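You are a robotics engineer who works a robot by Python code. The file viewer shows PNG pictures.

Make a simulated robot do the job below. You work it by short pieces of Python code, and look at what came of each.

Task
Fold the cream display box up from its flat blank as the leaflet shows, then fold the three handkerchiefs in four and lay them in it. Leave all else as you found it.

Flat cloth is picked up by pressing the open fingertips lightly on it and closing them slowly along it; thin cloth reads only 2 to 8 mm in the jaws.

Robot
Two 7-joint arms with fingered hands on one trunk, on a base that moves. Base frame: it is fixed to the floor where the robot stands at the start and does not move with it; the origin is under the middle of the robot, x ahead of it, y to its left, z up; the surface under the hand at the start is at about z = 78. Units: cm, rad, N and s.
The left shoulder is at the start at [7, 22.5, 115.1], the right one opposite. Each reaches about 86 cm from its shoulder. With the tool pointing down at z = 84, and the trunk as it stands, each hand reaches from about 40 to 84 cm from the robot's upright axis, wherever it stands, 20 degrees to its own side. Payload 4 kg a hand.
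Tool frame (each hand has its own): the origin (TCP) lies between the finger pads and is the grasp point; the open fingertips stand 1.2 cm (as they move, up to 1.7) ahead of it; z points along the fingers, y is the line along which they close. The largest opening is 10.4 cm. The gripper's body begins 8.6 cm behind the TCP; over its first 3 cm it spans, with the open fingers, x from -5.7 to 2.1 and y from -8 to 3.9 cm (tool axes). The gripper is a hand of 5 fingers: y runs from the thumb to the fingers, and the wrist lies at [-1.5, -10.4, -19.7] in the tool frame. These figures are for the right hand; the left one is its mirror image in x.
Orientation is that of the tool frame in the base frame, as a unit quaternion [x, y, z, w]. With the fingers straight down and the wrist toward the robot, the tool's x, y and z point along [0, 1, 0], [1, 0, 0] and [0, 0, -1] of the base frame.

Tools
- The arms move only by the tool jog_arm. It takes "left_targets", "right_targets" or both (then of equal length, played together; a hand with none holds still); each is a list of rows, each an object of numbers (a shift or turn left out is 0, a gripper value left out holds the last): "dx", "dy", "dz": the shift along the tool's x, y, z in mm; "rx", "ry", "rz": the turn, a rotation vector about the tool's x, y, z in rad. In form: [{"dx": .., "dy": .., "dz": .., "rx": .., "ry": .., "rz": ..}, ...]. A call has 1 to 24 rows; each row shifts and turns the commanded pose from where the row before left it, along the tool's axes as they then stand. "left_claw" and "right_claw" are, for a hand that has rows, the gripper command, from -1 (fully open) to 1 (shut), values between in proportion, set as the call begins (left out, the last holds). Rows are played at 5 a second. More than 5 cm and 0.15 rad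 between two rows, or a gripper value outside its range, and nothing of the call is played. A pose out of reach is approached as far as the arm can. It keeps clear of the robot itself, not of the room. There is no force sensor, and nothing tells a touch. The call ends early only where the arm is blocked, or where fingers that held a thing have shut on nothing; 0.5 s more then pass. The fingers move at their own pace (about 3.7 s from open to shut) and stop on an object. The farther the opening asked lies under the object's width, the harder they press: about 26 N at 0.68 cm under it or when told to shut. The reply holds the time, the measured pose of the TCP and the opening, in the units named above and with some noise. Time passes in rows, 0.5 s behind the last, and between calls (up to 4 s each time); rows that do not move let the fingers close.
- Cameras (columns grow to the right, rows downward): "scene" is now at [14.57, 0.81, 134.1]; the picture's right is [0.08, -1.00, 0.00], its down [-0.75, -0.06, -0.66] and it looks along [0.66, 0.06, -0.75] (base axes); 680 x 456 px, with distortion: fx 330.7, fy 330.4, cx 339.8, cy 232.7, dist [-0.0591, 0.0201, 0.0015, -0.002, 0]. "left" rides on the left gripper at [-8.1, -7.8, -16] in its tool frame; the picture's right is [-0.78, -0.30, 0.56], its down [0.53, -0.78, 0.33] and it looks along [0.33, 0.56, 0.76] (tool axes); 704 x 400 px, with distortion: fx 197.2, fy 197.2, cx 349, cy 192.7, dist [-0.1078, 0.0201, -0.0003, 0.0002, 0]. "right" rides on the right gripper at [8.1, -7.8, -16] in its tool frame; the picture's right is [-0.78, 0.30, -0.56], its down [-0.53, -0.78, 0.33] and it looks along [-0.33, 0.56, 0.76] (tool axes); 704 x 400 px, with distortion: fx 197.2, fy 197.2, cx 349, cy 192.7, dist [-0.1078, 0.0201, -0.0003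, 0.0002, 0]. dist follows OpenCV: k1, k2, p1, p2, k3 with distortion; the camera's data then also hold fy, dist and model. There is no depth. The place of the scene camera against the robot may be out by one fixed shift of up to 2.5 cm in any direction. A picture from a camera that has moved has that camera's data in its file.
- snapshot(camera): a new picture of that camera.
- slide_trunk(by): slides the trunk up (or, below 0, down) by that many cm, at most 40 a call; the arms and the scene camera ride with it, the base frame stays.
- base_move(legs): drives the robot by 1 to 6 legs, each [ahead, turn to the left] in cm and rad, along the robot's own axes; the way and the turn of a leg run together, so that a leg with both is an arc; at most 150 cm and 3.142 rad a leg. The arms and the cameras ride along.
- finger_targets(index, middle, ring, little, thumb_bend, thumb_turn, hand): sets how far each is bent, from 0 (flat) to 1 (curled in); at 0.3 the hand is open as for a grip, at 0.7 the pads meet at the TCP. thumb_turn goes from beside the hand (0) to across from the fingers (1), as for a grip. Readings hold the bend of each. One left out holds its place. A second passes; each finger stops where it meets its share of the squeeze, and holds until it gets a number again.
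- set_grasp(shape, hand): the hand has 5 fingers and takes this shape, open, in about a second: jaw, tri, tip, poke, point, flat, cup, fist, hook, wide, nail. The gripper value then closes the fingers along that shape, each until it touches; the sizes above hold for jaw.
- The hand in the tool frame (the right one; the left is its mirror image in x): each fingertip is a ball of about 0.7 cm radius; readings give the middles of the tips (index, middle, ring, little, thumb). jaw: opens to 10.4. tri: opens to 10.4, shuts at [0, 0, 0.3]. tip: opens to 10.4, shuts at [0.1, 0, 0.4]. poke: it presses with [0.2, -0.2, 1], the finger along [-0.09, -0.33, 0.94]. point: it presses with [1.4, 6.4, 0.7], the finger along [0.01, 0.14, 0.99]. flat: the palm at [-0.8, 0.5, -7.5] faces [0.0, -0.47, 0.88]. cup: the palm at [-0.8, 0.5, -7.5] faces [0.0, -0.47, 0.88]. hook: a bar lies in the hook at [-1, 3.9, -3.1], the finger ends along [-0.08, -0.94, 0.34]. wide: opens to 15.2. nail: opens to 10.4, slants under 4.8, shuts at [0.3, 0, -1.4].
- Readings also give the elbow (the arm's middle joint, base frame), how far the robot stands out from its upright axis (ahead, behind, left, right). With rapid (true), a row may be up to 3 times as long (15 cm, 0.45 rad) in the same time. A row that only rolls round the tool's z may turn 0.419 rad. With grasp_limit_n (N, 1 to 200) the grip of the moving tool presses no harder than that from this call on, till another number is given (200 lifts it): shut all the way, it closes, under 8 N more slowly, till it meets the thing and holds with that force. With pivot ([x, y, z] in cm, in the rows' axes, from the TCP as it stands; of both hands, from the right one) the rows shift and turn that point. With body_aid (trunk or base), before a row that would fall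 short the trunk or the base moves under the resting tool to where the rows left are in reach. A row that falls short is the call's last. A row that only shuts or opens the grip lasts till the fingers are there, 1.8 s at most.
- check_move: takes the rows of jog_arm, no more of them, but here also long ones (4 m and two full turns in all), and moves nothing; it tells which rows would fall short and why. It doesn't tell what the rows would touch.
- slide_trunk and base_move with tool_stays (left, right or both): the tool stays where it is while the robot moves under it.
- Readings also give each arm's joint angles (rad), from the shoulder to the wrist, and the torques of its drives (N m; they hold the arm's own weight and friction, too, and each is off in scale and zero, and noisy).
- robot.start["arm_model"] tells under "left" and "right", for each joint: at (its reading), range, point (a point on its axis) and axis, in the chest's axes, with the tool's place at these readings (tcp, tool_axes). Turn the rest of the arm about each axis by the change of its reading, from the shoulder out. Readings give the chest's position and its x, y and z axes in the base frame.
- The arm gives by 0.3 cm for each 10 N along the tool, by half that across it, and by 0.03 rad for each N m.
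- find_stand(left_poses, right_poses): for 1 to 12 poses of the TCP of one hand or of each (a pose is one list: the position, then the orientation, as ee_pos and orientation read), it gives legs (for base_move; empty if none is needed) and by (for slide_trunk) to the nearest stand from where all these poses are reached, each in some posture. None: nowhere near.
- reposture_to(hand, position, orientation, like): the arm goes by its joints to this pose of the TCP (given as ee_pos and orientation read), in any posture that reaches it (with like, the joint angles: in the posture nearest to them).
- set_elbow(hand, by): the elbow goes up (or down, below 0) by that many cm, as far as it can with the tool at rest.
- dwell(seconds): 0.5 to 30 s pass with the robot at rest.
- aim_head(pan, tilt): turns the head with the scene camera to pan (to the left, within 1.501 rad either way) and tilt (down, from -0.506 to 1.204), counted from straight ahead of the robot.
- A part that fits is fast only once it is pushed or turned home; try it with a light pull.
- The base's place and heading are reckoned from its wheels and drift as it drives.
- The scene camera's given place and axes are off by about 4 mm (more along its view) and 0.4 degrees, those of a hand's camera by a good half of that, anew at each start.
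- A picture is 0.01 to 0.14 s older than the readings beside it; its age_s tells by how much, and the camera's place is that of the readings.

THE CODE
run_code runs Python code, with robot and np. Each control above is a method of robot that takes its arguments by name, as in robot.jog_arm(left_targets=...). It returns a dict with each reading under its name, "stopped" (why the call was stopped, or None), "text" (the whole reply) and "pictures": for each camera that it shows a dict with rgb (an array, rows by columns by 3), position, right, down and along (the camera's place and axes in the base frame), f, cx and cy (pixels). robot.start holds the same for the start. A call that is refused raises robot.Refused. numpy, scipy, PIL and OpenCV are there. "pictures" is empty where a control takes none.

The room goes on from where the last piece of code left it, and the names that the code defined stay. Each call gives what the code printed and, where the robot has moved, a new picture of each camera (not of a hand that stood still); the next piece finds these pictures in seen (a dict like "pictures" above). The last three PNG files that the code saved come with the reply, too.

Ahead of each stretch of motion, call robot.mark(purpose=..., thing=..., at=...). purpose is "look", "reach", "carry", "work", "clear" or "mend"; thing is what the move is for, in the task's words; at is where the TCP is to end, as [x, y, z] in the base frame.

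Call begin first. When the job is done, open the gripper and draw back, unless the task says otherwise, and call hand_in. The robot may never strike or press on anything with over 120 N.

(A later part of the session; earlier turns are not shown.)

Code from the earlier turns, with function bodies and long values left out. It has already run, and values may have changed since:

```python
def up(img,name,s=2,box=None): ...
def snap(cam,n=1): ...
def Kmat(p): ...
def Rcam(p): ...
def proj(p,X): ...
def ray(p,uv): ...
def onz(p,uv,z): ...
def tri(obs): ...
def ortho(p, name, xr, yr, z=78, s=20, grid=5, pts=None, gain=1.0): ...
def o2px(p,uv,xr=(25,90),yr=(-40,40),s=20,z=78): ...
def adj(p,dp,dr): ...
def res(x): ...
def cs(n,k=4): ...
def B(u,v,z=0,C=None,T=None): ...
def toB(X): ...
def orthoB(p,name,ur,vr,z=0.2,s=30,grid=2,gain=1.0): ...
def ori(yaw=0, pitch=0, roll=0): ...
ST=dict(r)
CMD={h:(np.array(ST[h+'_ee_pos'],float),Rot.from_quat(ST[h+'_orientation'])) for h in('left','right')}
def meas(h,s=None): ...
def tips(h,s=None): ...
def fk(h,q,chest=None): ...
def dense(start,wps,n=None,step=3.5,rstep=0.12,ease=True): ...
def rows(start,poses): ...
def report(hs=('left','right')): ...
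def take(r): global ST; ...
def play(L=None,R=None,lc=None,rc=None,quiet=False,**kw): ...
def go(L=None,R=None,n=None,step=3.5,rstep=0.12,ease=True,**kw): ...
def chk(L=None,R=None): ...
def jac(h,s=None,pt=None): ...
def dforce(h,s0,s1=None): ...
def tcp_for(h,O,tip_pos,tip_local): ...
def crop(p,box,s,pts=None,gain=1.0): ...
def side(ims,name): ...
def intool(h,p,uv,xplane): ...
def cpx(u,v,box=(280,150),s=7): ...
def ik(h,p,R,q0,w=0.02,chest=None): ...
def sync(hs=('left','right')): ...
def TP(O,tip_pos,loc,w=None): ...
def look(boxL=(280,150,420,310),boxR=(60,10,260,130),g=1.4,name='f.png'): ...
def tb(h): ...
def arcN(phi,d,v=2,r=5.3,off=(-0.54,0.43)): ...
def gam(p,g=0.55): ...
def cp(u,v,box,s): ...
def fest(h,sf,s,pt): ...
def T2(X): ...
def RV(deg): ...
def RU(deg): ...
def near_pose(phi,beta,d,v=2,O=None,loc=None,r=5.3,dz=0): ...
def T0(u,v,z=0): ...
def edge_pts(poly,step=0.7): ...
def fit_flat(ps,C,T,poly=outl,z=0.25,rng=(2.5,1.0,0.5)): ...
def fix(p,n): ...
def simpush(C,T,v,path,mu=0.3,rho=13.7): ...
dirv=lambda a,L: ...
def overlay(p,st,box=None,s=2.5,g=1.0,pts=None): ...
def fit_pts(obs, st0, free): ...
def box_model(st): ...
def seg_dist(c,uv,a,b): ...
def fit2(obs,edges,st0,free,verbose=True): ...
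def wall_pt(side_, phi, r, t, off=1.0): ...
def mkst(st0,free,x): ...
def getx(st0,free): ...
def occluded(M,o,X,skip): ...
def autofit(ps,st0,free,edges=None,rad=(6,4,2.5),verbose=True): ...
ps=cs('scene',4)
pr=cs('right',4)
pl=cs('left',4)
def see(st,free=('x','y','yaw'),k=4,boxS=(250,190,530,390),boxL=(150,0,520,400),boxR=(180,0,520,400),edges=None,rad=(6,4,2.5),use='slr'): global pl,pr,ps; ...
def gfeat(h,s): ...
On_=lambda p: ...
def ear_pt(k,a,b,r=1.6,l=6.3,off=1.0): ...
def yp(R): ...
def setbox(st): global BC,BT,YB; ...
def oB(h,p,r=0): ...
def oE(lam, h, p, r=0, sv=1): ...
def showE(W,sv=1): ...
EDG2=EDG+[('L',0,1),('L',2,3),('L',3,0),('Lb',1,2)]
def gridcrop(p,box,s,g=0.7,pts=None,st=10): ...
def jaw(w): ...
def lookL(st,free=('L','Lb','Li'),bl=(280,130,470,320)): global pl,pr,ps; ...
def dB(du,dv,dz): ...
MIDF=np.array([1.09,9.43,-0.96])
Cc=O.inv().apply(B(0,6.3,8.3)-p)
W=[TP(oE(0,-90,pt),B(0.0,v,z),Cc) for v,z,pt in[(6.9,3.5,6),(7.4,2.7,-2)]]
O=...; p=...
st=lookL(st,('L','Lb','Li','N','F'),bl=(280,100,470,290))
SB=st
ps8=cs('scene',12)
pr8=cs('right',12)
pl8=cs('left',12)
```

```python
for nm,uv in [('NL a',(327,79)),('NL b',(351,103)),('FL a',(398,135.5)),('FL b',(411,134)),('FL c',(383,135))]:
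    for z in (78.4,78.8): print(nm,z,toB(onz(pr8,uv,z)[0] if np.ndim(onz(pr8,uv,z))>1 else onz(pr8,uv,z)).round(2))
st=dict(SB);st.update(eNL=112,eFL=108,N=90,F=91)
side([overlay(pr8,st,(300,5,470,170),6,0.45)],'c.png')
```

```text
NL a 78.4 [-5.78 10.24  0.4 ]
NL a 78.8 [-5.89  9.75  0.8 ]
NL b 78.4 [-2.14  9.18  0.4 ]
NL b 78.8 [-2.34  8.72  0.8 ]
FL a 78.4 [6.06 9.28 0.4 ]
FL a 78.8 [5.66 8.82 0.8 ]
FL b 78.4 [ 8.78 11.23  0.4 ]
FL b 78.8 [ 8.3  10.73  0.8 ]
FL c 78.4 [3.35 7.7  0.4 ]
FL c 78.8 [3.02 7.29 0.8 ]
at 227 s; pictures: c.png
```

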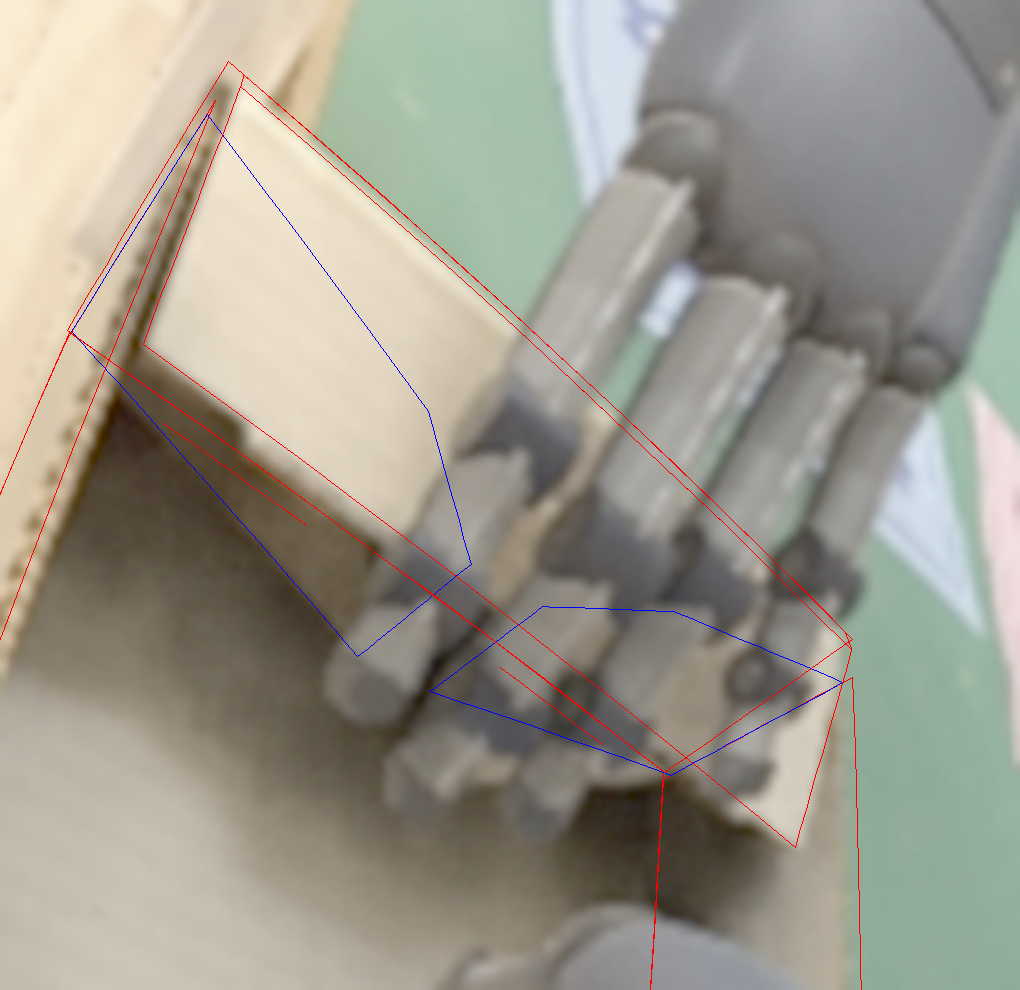

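```python
W=[TP(oE(0,-90,pt),B(0.0,v,z),Cc) for v,z,pt in[(7.3,4.2,8),(8.2,6.0,15),(9.6,8.2,22)]]
robot.mark(purpose='mend',thing='left inner wall of the cream display box',at=list(map(float,W[-1][0])))
go(L=W,step=1.2,rstep=0.09)
print(ST['left_fingertips']);print(tb('left'))
st=dict(SB);st.update(L=66,Lb=40,Li=40,eNL=87,eFL=87,N=75,F=75)
st=lookL(st,('L','Lb','Li','N','F','eNL','eFL'),bl=(280,100,470,290))
side([gridcrop(ps,(250,205,380,340),6,pts=tips('left')),gridcrop(pr,(300,0,520,150),5,g=0.55,pts=tips('left'))],'d.png')
```

```text
left pos [31.3  12.19 81.31] err [ 0.   -0.09  0.  ] rot err [-0.002  0.002  0.001] w 15.9 fingers bend [0.08, 0.08, 0.07, 0.0, 0.17, 0.11]
   q [0.81, 0.754, -1.234, 1.518, -1.049, 0.827, 1.758] tq [12.49, 3.53, 6.64, 3.98, 0.64, 0.01, 0.12] elbow [4.9, 44.8, 103.8]
[[-0.91, 8.64, -1.37], [1.14, 9.52, -0.93], [3.1, 8.98, -1.61], [6.21, 7.52, -3.64], [-10.52, -4.68, -7.23]]
[[ -2.01   8.23   7.83]
 [  0.05   7.25   7.75]
 [  2.01   8.01   8.17]
 [  5.12  10.13   9.5 ]
 [-11.63  22.76   8.27]]
{'L': 62.66, 'Lb': 79.89, 'Li': -10.47, 'N': 81.57, 'F': 78.67, 'eNL': 71.04, 'eFL': 87.0} med 0.46 {'F': 31, 'N': 68, 'eFR': 6, 'eNL': 3, 'eNR': 24, 'Li': 17, 'Ri': 27, 's-1-1': 1, 'L': 12, 'Lb': 10}
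L [[8.81, 13.92, 5.0], [-8.19, 14.03, 5.0]]
Li [[8.18, 9.99, 9.18], [-7.62, 10.09, 9.18]]
at 229 s; pictures: scene, left, c.png, d.png
```

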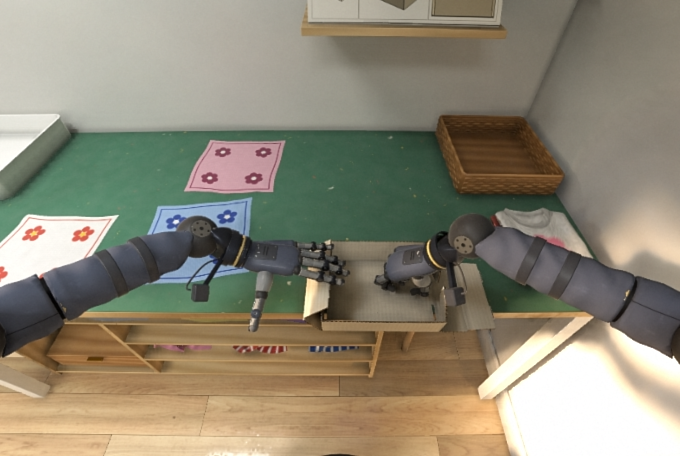

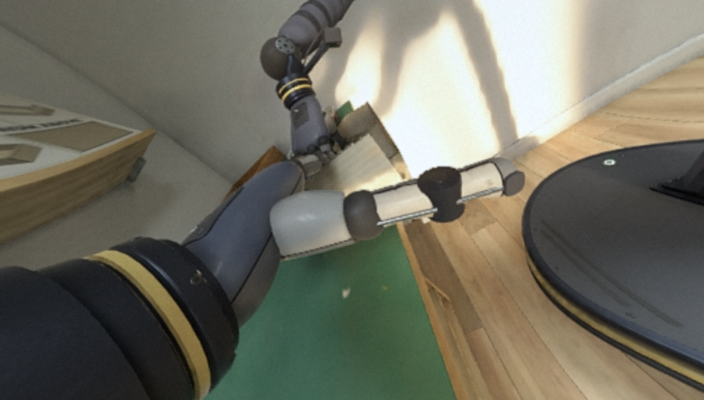

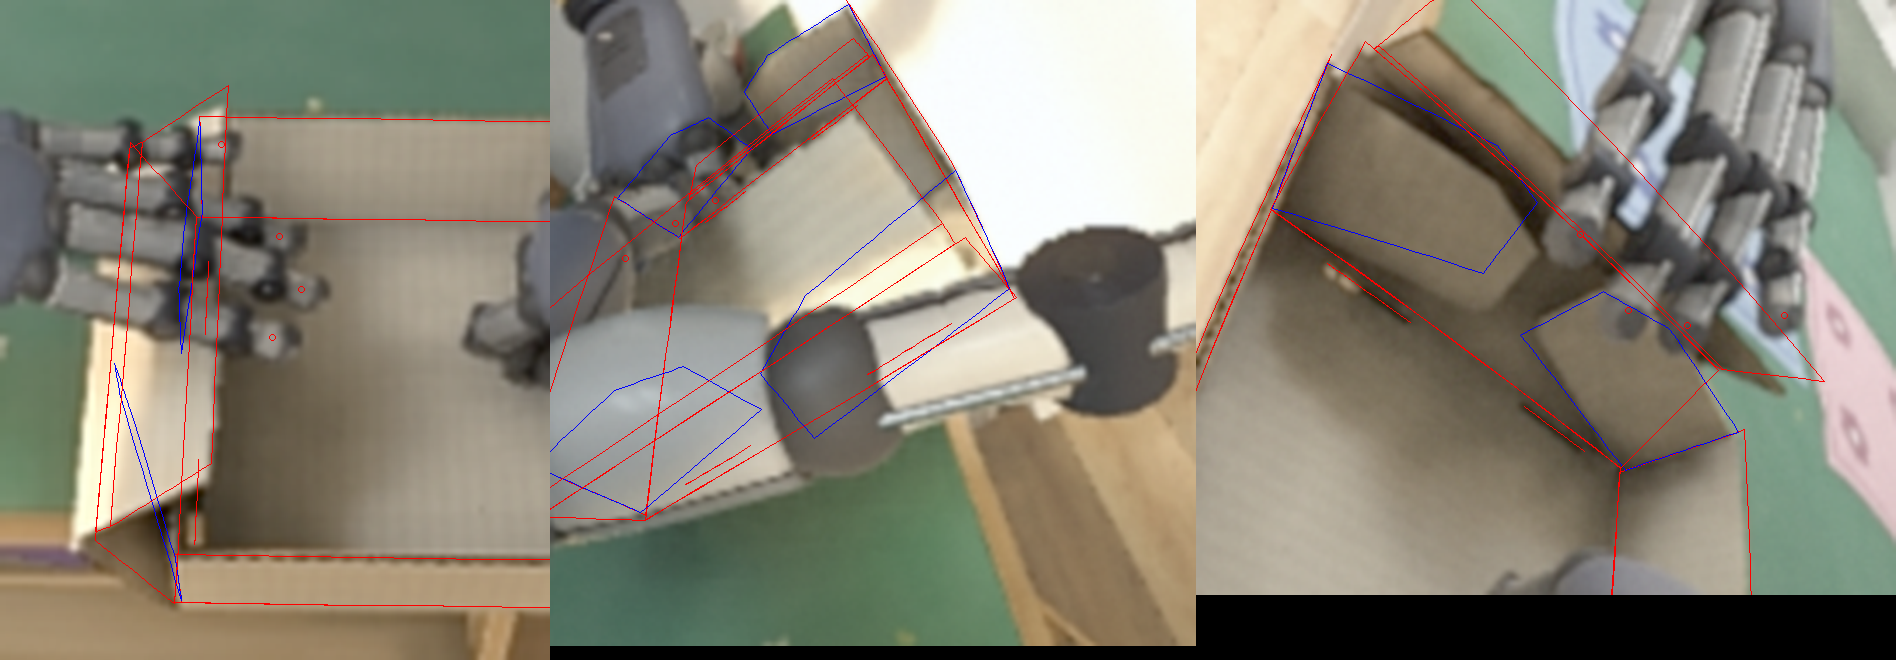

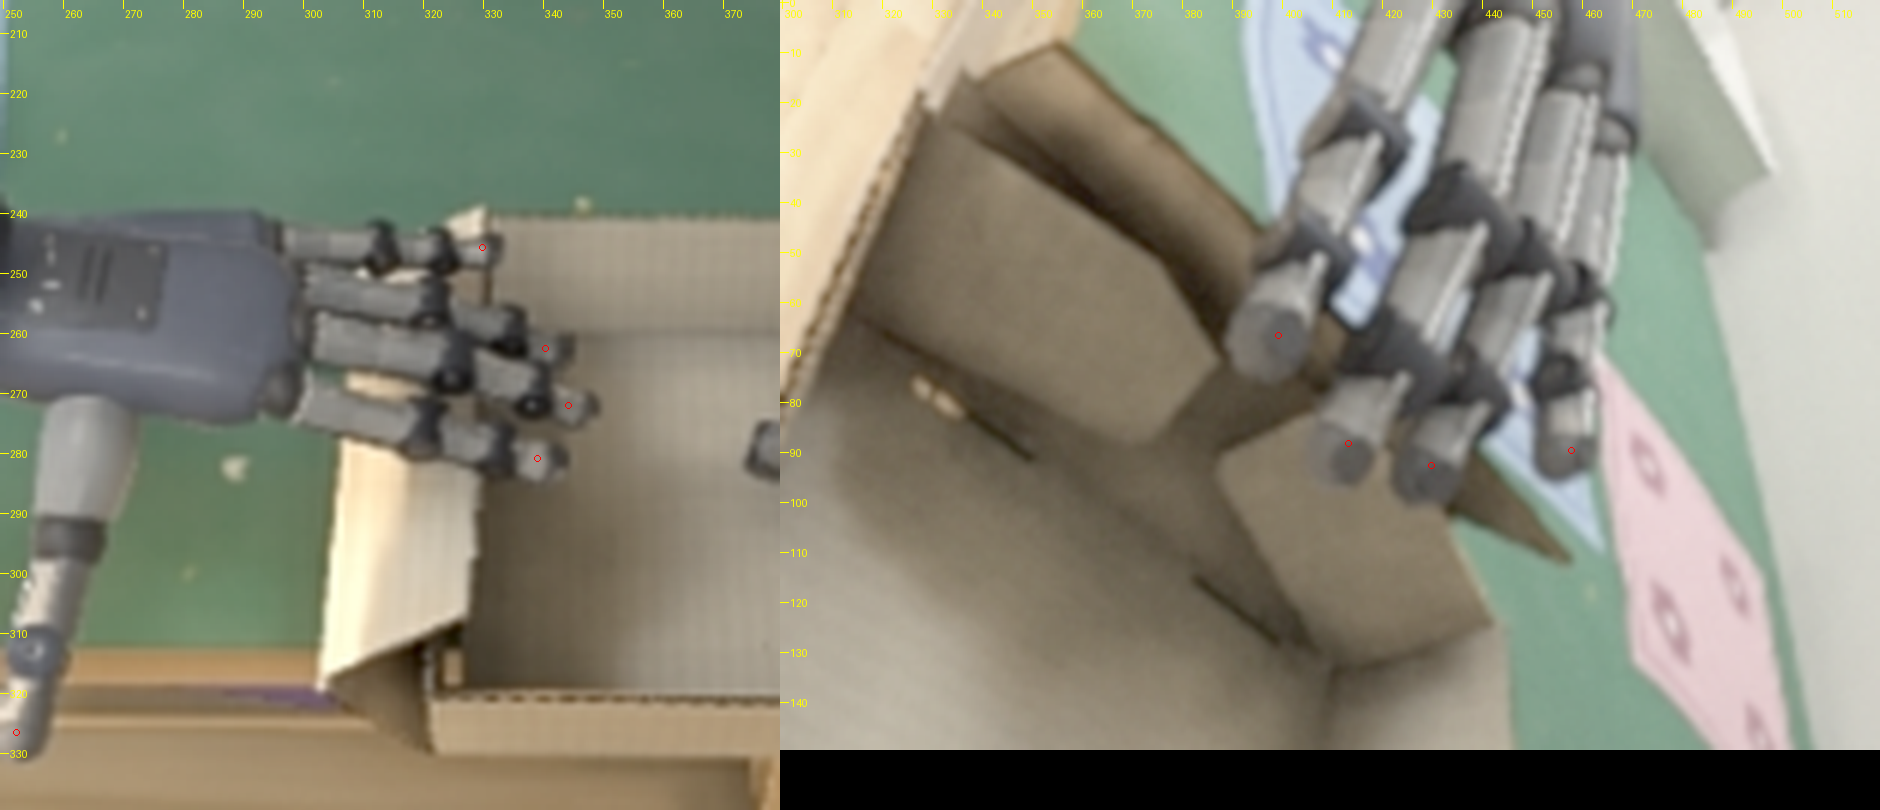

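```python
st.update(L=57,Lb=45,Li=42,eNL=89,eFL=87)
st=lookL(st,('L','Lb','Li','N','F'),bl=(280,100,470,290))
p,O=meas('left'); Ee=box_model(st)['Li'][1:3].mean(0); print(toB(Ee),O.inv().apply(Ee-p),Cc)
```

```text
{'L': 58.27, 'Lb': 12.96, 'Li': 76.99, 'N': 81.57, 'F': 78.75} med 0.45 {'F': 31, 'N': 68, 'eFR': 6, 'eNR': 24, 'Li': 24, 'Ri': 27, 's-1-1': 1, 'L': 12, 'Lb': 12, 'eNL': 1}
L [[8.81, 14.28, 4.8], [-8.19, 14.39, 4.8]]
Li [[8.18, 10.16, 8.1], [-7.61, 10.26, 8.1]]
[ 0.2850299  10.20729122  8.10150239] [ 1.38199592  6.91120061 -2.37127016] [ 1.10501828  7.58719788 -2.21004736]
at 229 s; pictures: c.png
```

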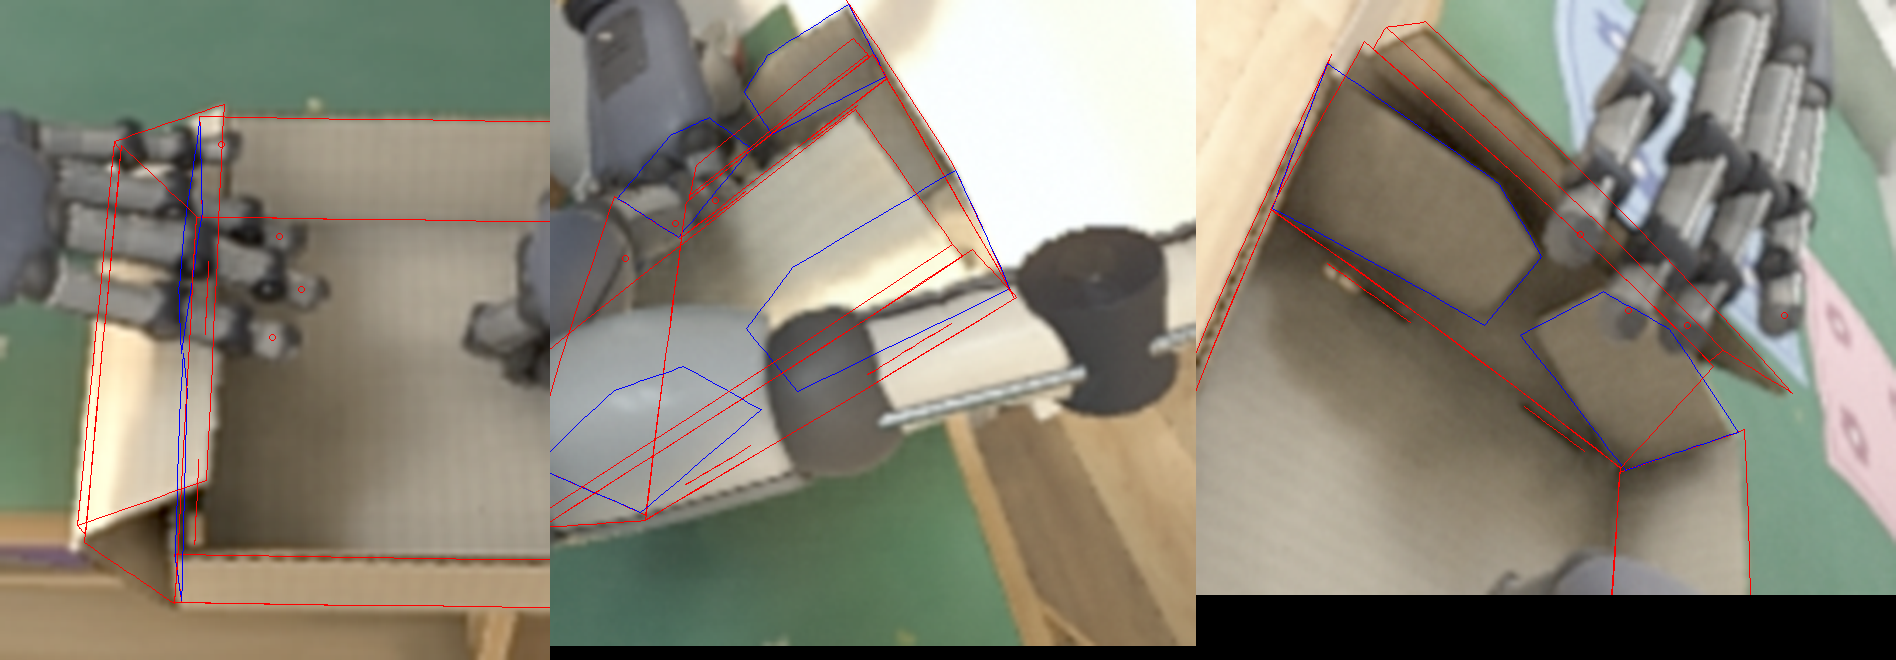

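```python
Cc=np.array([1.1,7.15,-2.55])
W=[TP(oE(0,-90,pt),B(0.0,v,z),Cc) for v,z,pt in[(9.2,6.6,20),(8.2,5.5,16),(7.4,4.6,10),(7.0,3.8,4)]]
for p,O in W: print(toB(p+O.apply(MIDF)).round(1))
robot.mark(purpose='work',thing='left inner wall of the cream display box',at=list(map(float,W[-1][0])))
go(L=W,step=0.9,rstep=0.08)
print(ST['left_fingertips']);print(tb('left'))
st.update(L=82,Lb=58,Li=58,eNL=92,eFL=92,N=87,F=87)
st=lookL(st,('L','Lb','Li','N','F'),bl=(280,100,470,290))
side([gridcrop(ps,(250,205,380,340),6,pts=tips('left')),gridcrop(pr,(300,0,520,150),5,g=0.5,pts=tips('left'))],'d.png')
```

```text
[-0.   6.5  5.9]
[-0.   5.6  4.6]
[-0.   4.9  3.4]
[-0.   4.6  2.4]
left pos [31.68 10.16 79.22] err [ 0.13 -0.28  0.46] rot err [-0.02  -0.005  0.003] w 15.96 fingers bend [0.06, 0.08, 0.08, 0.0, 0.17, 0.11]
   q [1.011, 0.656, -1.478, 1.562, -1.422, 0.778, 2.199] tq [10.42, 3.26, 3.99, 1.26, -0.44, 0.27, -0.01] elbow [9.7, 42.7, 106.3]
[[-1.14, 8.91, -1.61], [1.14, 9.52, -0.93], [3.07, 8.96, -1.58], [6.41, 7.45, -3.78], [-10.52, -4.68, -7.23]]
[[ -2.13   4.92   3.63]
 [  0.16   4.26   3.01]
 [  2.08   4.89   3.61]
 [  5.41   6.6    5.67]
 [-11.56  18.94   7.98]]
{'L': 87.28, 'Lb': 33.96, 'Li': 76.18, 'N': 85.16, 'F': 89.53} med 0.45 {'F': 23, 'N': 67, 'eFR': 7, 'eNR': 24, 'Li': 19, 'Ri': 29, 's-1-1': 9, 'L': 14, 'Lb': 18}
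L [[8.79, 11.72, 5.59], [-8.21, 11.83, 5.59]]
Li [[8.16, 6.52, 4.62], [-7.64, 6.62, 4.62]]
at 231 s; pictures: scene, left, c.png, d.png
```

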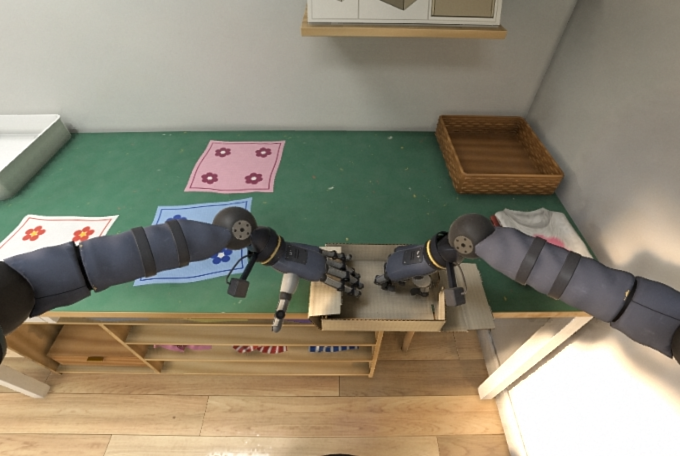

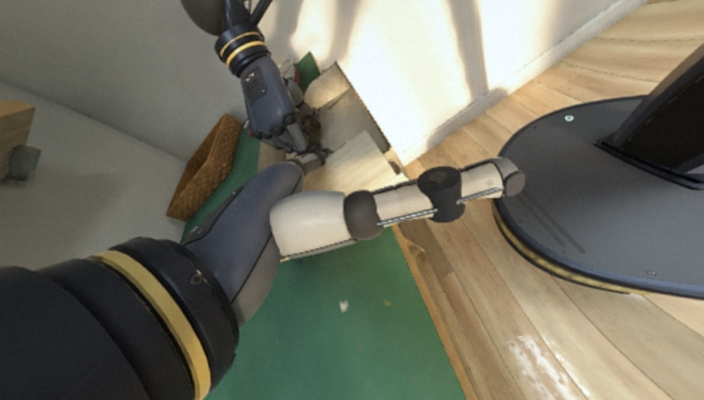

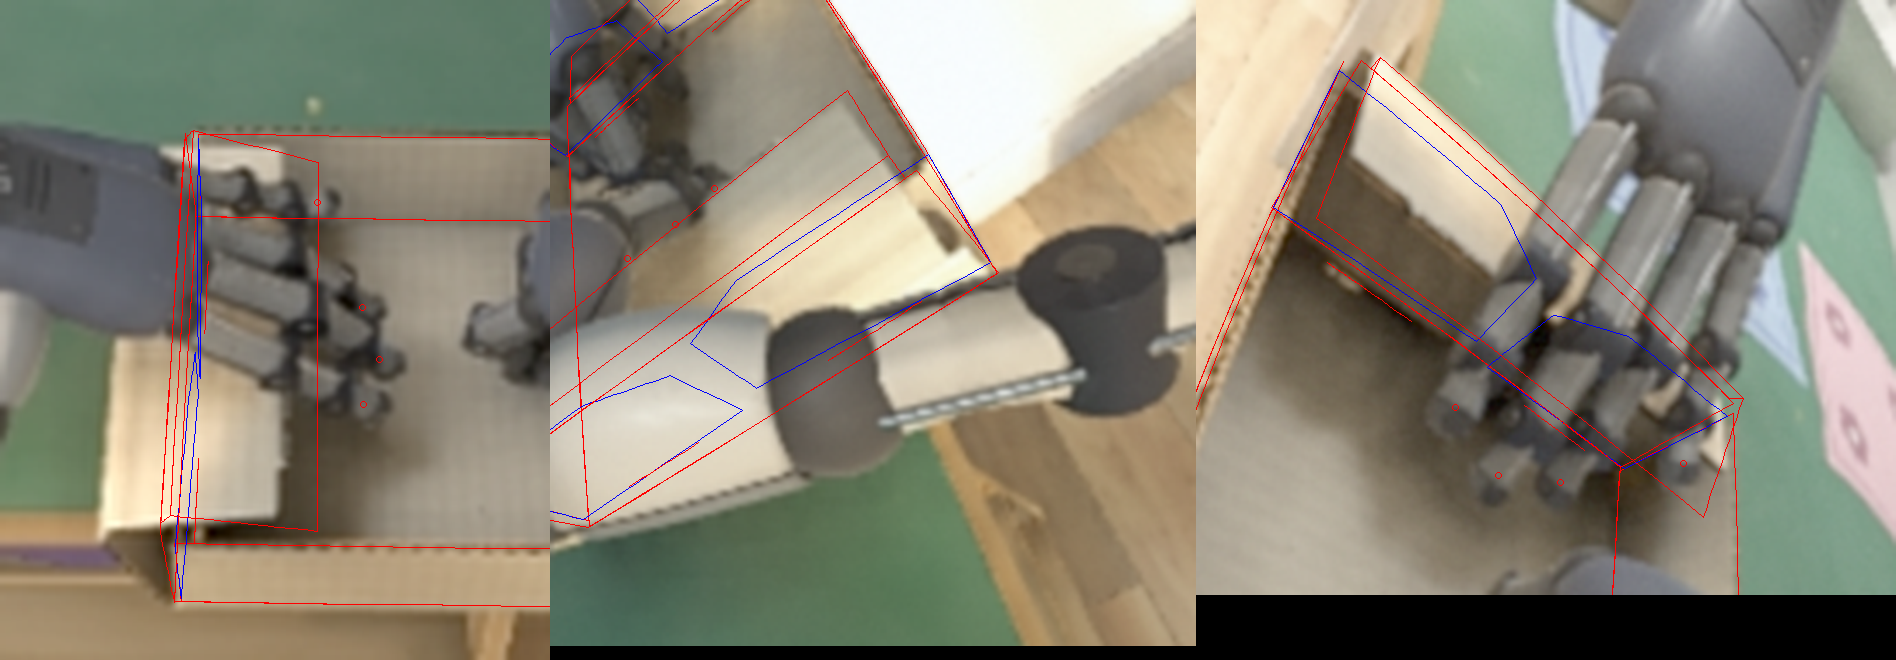

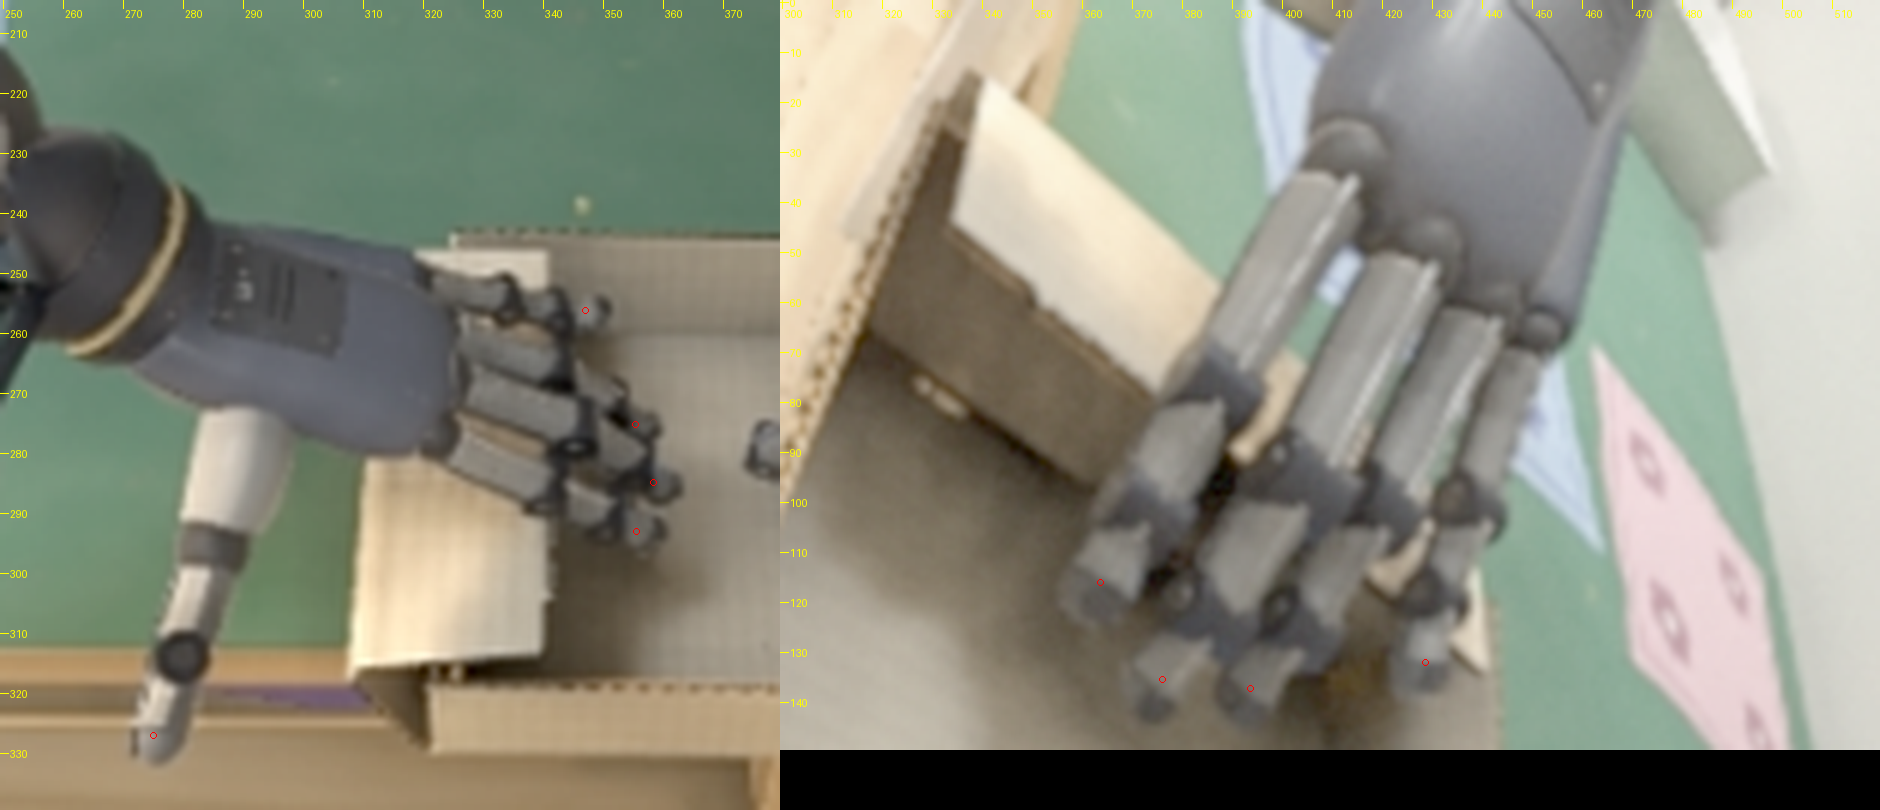

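```python
st.update(L=68,Lb=56,Li=56)
st=autofit([ps,pl,pr],st,['L','Lb','Li'],EDG2,(4,3,2))
p,O=meas('left'); Ee=box_model(st)['Li'][1:3].mean(0); C0=O.inv().apply(Ee-p); print(toB(Ee),C0)
C0[0]=1.1; e0=toB(Ee)
Cc=np.array([1.1,7.6,-2.45])
W=[TP(oE(0,-90,16),B(0,e0[1]+0.1,e0[2]-0.3),(C0+Cc)/2),TP(oE(0,-90,29),B(0,e0[1],e0[2]-0.3),Cc)]
W+=[TP(oE(0,-90,pt),B(0.0,v,z),Cc) for v,z,pt in[(7.0,4.95,27),(6.4,4.4,22)]]
for p,O in W: print(toB(p+O.apply(MIDF)).round(1))
robot.mark(purpose='work',thing='left inner wall of the cream display box',at=list(map(float,W[-1][0])))
go(L=W,step=1.0,rstep=0.08)
print(ST['left_fingertips']);print(tb('left'))
st.update(L=84,Lb=55,Li=55,eNL=92,eFL=92,N=87,F=87)
st=lookL(st,('L','Lb','Li','N','F'),bl=(280,100,470,290))
side([gridcrop(ps,(250,205,380,340),6,pts=tips('left')),gridcrop(pr,(300,0,520,150),5,g=0.5,pts=tips('left'))],'d.png')
```

```text
{'L': 65.2, 'Lb': 96.9, 'Li': 14.86} med 0.43 {'F': 23, 'N': 67, 'eFL': 1, 'eFR': 7, 'eNL': 5, 'eNR': 24, 'Li': 44, 'Ri': 29, 's-1-1': 9, 'L': 14, 'Lb': 18}
[0.27164354 8.05240169 5.57642827] [ 1.27176773  5.97828968 -3.83051306]
[-0.   5.   3.9]
[-0.   5.7  4.9]
[-0.   4.7  4.5]
[-0.   4.1  3.7]
left pos [31.83  9.   77.74] err [ 0.09 -0.03  0.46] rot err [-0.019 -0.007  0.003] w 15.98 fingers bend [0.06, 0.08, 0.08, 0.0, 0.16, 0.11]
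   q [0.768, 0.648, -1.253, 1.415, -1.051, 0.78, 1.688] tq [9.43, 2.41, 3.3, 3.15, -0.39, -0.09, 0.05] elbow [6.1, 42.0, 101.4]
[[-1.13, 8.91, -1.66], [1.14, 9.52, -0.93], [3.07, 8.96, -1.58], [6.68, 7.59, -3.93], [-10.52, -4.68, -7.23]]
[[ -2.15   4.94   4.76]
 [  0.12   4.1    4.34]
 [  2.05   4.88   4.73]
 [  5.65   7.07   6.37]
 [-11.58  19.6    4.5 ]]
{'L': 90.13, 'Lb': 14.65, 'Li': 88.68, 'N': 86.98, 'F': 90.75} med 0.37 {'F': 17, 'N': 64, 'eFR': 5, 'eNR': 28, 'Li': 15, 'Ri': 29, 's-1-1': 1, 'L': 15, 'Lb': 8, 'eNL': 1, 'eFL': 1}
L [[8.79, 11.45, 5.6], [-8.21, 11.56, 5.6]]
Li [[8.16, 6.33, 5.04], [-7.64, 6.43, 5.04]]
at 233 s; pictures: scene, left, c.png, d.png
```

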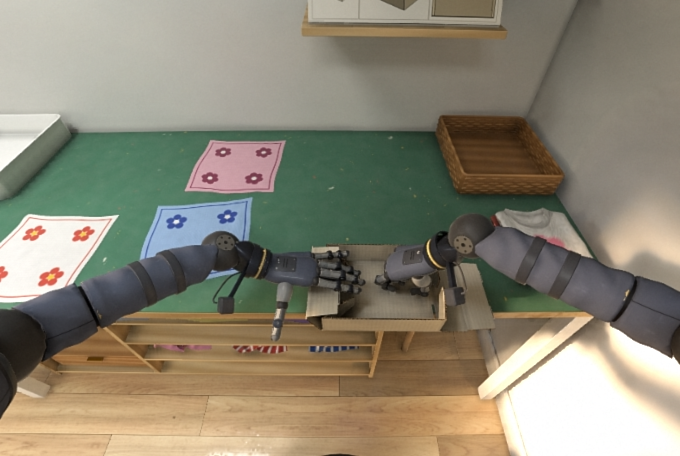

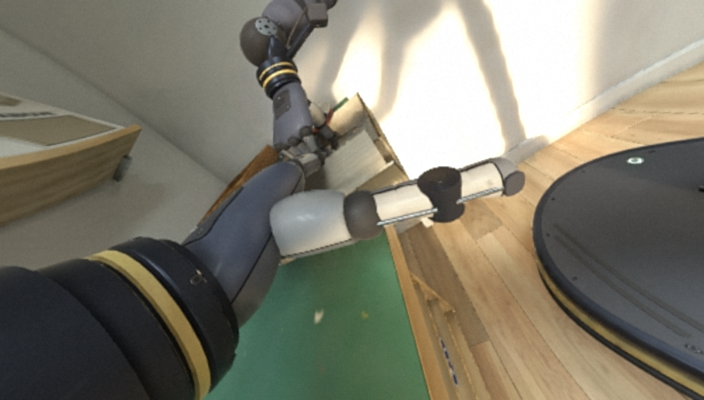

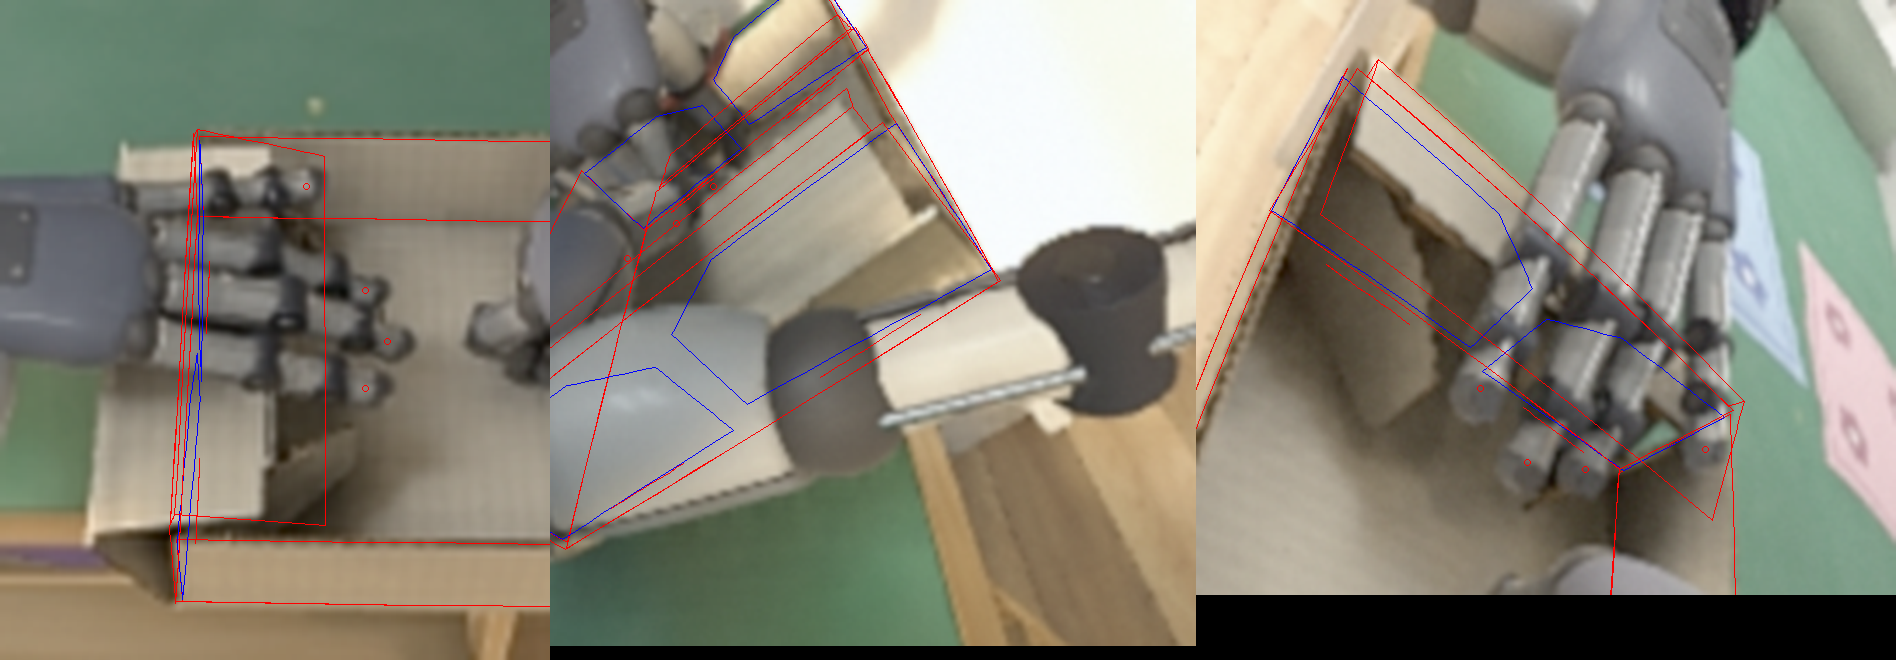

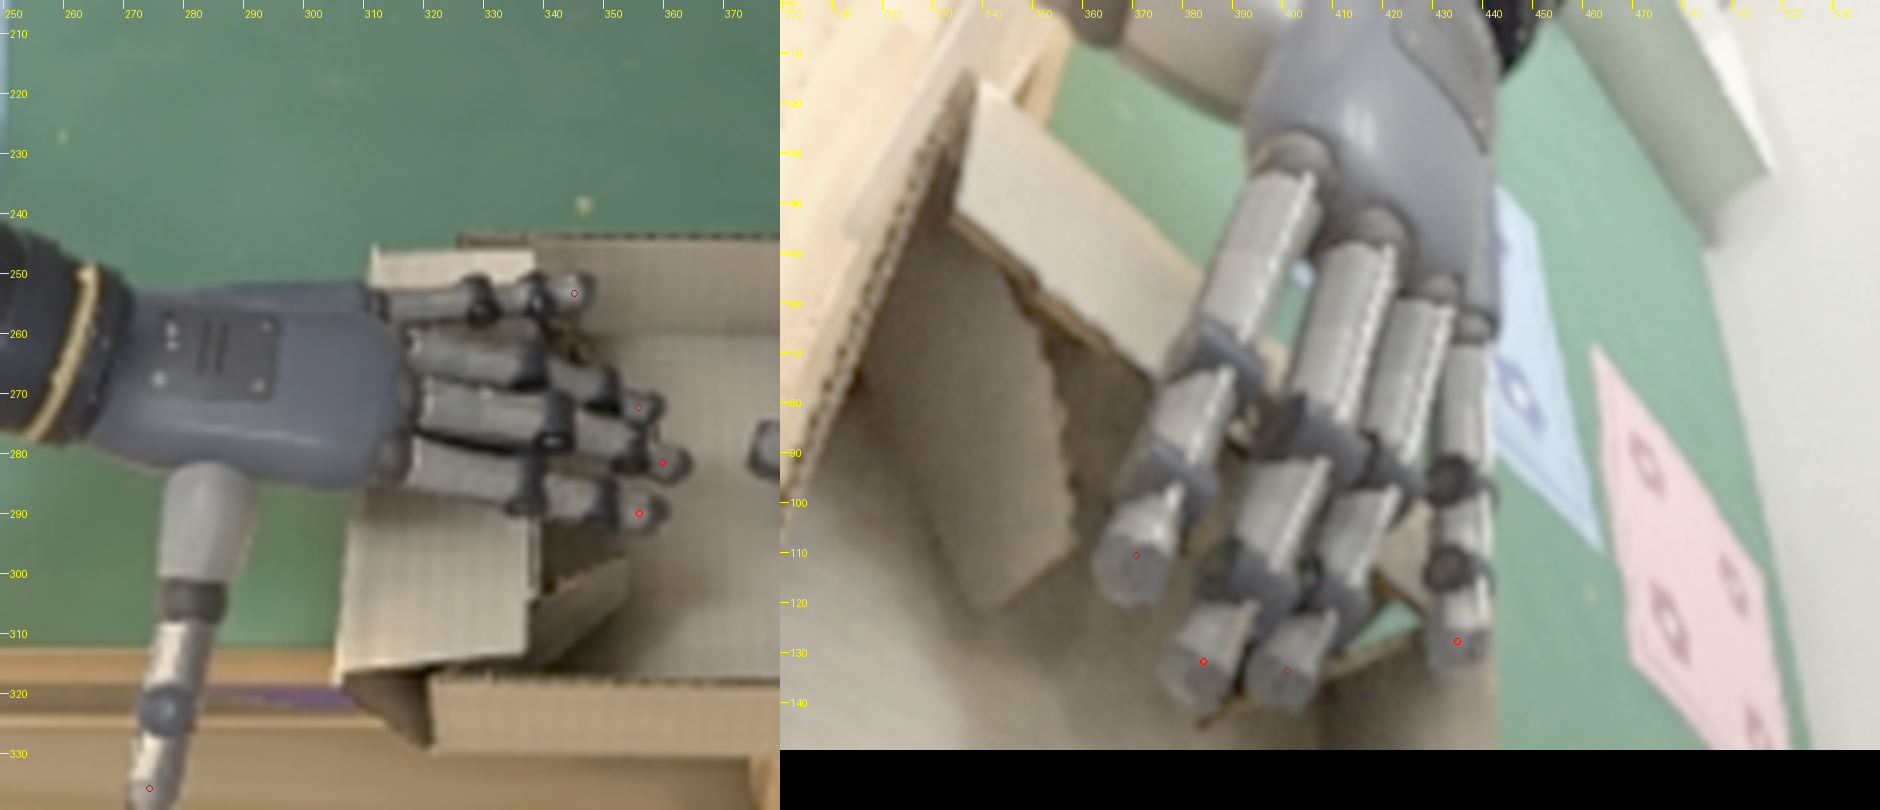

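```python
W=[TP(oE(0,-90,25),B(0.1,5.0,8.0),MIDF),TP(oE(0,-90,30),B(0.4,7.0,12.5),MIDF),TP(oE(0,-90,34),B(0.8,9.5,15.8),MIDF)]
robot.mark(purpose='mend',thing='left inner wall of the cream display box',at=list(map(float,W[-1][0])))
go(L=W,step=2.5,quiet=True)
th3,ix3=jaw(2.8)
W=[TP(oE(0,-90,44),B(-0.3,19.0,7.6),th3)]
print(toB(CMD['left'][0]),toB(W[0][0]))
go(L=W,n=8,lc=0.46)
print(ST['left_fingertips']);print(tb('left'))
st.update(L=56,Lb=45,Li=42,eNL=89,eFL=87,N=81,F=79)
st=lookL(st,('L','Lb','Li','N','F'),bl=(300,130,490,320))
side([gridcrop(ps,(250,205,380,340),6,pts=tips('left')),gridcrop(pr,(300,0,520,150),5,g=0.5,pts=tips('left'))],'d.png')
```

```text
[-0.29       16.78099912  9.73093485] [-0.3        17.62584995  9.34405036]
left pos [31.85 14.07 87.26] err [ 0.   -0.12 -0.08] rot err [0.001 0.001 0.001] w 2.7 jaw bend [0.66, 0.63, 0.59, 0.59, 0.61, 1.0]
   q [0.651, 0.768, -0.977, 1.414, -0.656, 1.04, 1.424] tq [12.86, 5.01, 6.63, 4.39, 1.09, 0.17, 0.17] elbow [2.1, 44.9, 101.6]
[[-0.6, 1.48, 0.15], [1.07, 1.82, 0.27], [2.77, 2.23, -0.02], [4.27, 2.45, -1.18], [-0.09, -1.39, 0.08]]
[[-0.91 16.34 10.18]
 [ 0.76 16.01 10.33]
 [ 2.46 15.92 10.82]
 [ 3.96 16.56 11.81]
 [-0.41 18.45  8.24]]
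{'L': 53.73, 'Lb': 47.46, 'Li': 28.27, 'N': 81.65, 'F': 78.58} med 0.38 {'F': 30, 'N': 66, 'eNR': 27, 'Li': 10, 'Ri': 28, 's-1-1': 4, 'L': 6, 'Lb': 29, 'eNL': 9, 'eFL': 3, 'eFR': 4}
L [[8.81, 14.63, 4.56], [-8.19, 14.74, 4.56]]
Li [[8.19, 11.27, 9.14], [-7.61, 11.37, 9.14]]
at 237 s; pictures: scene, left, c.png, d.png
```

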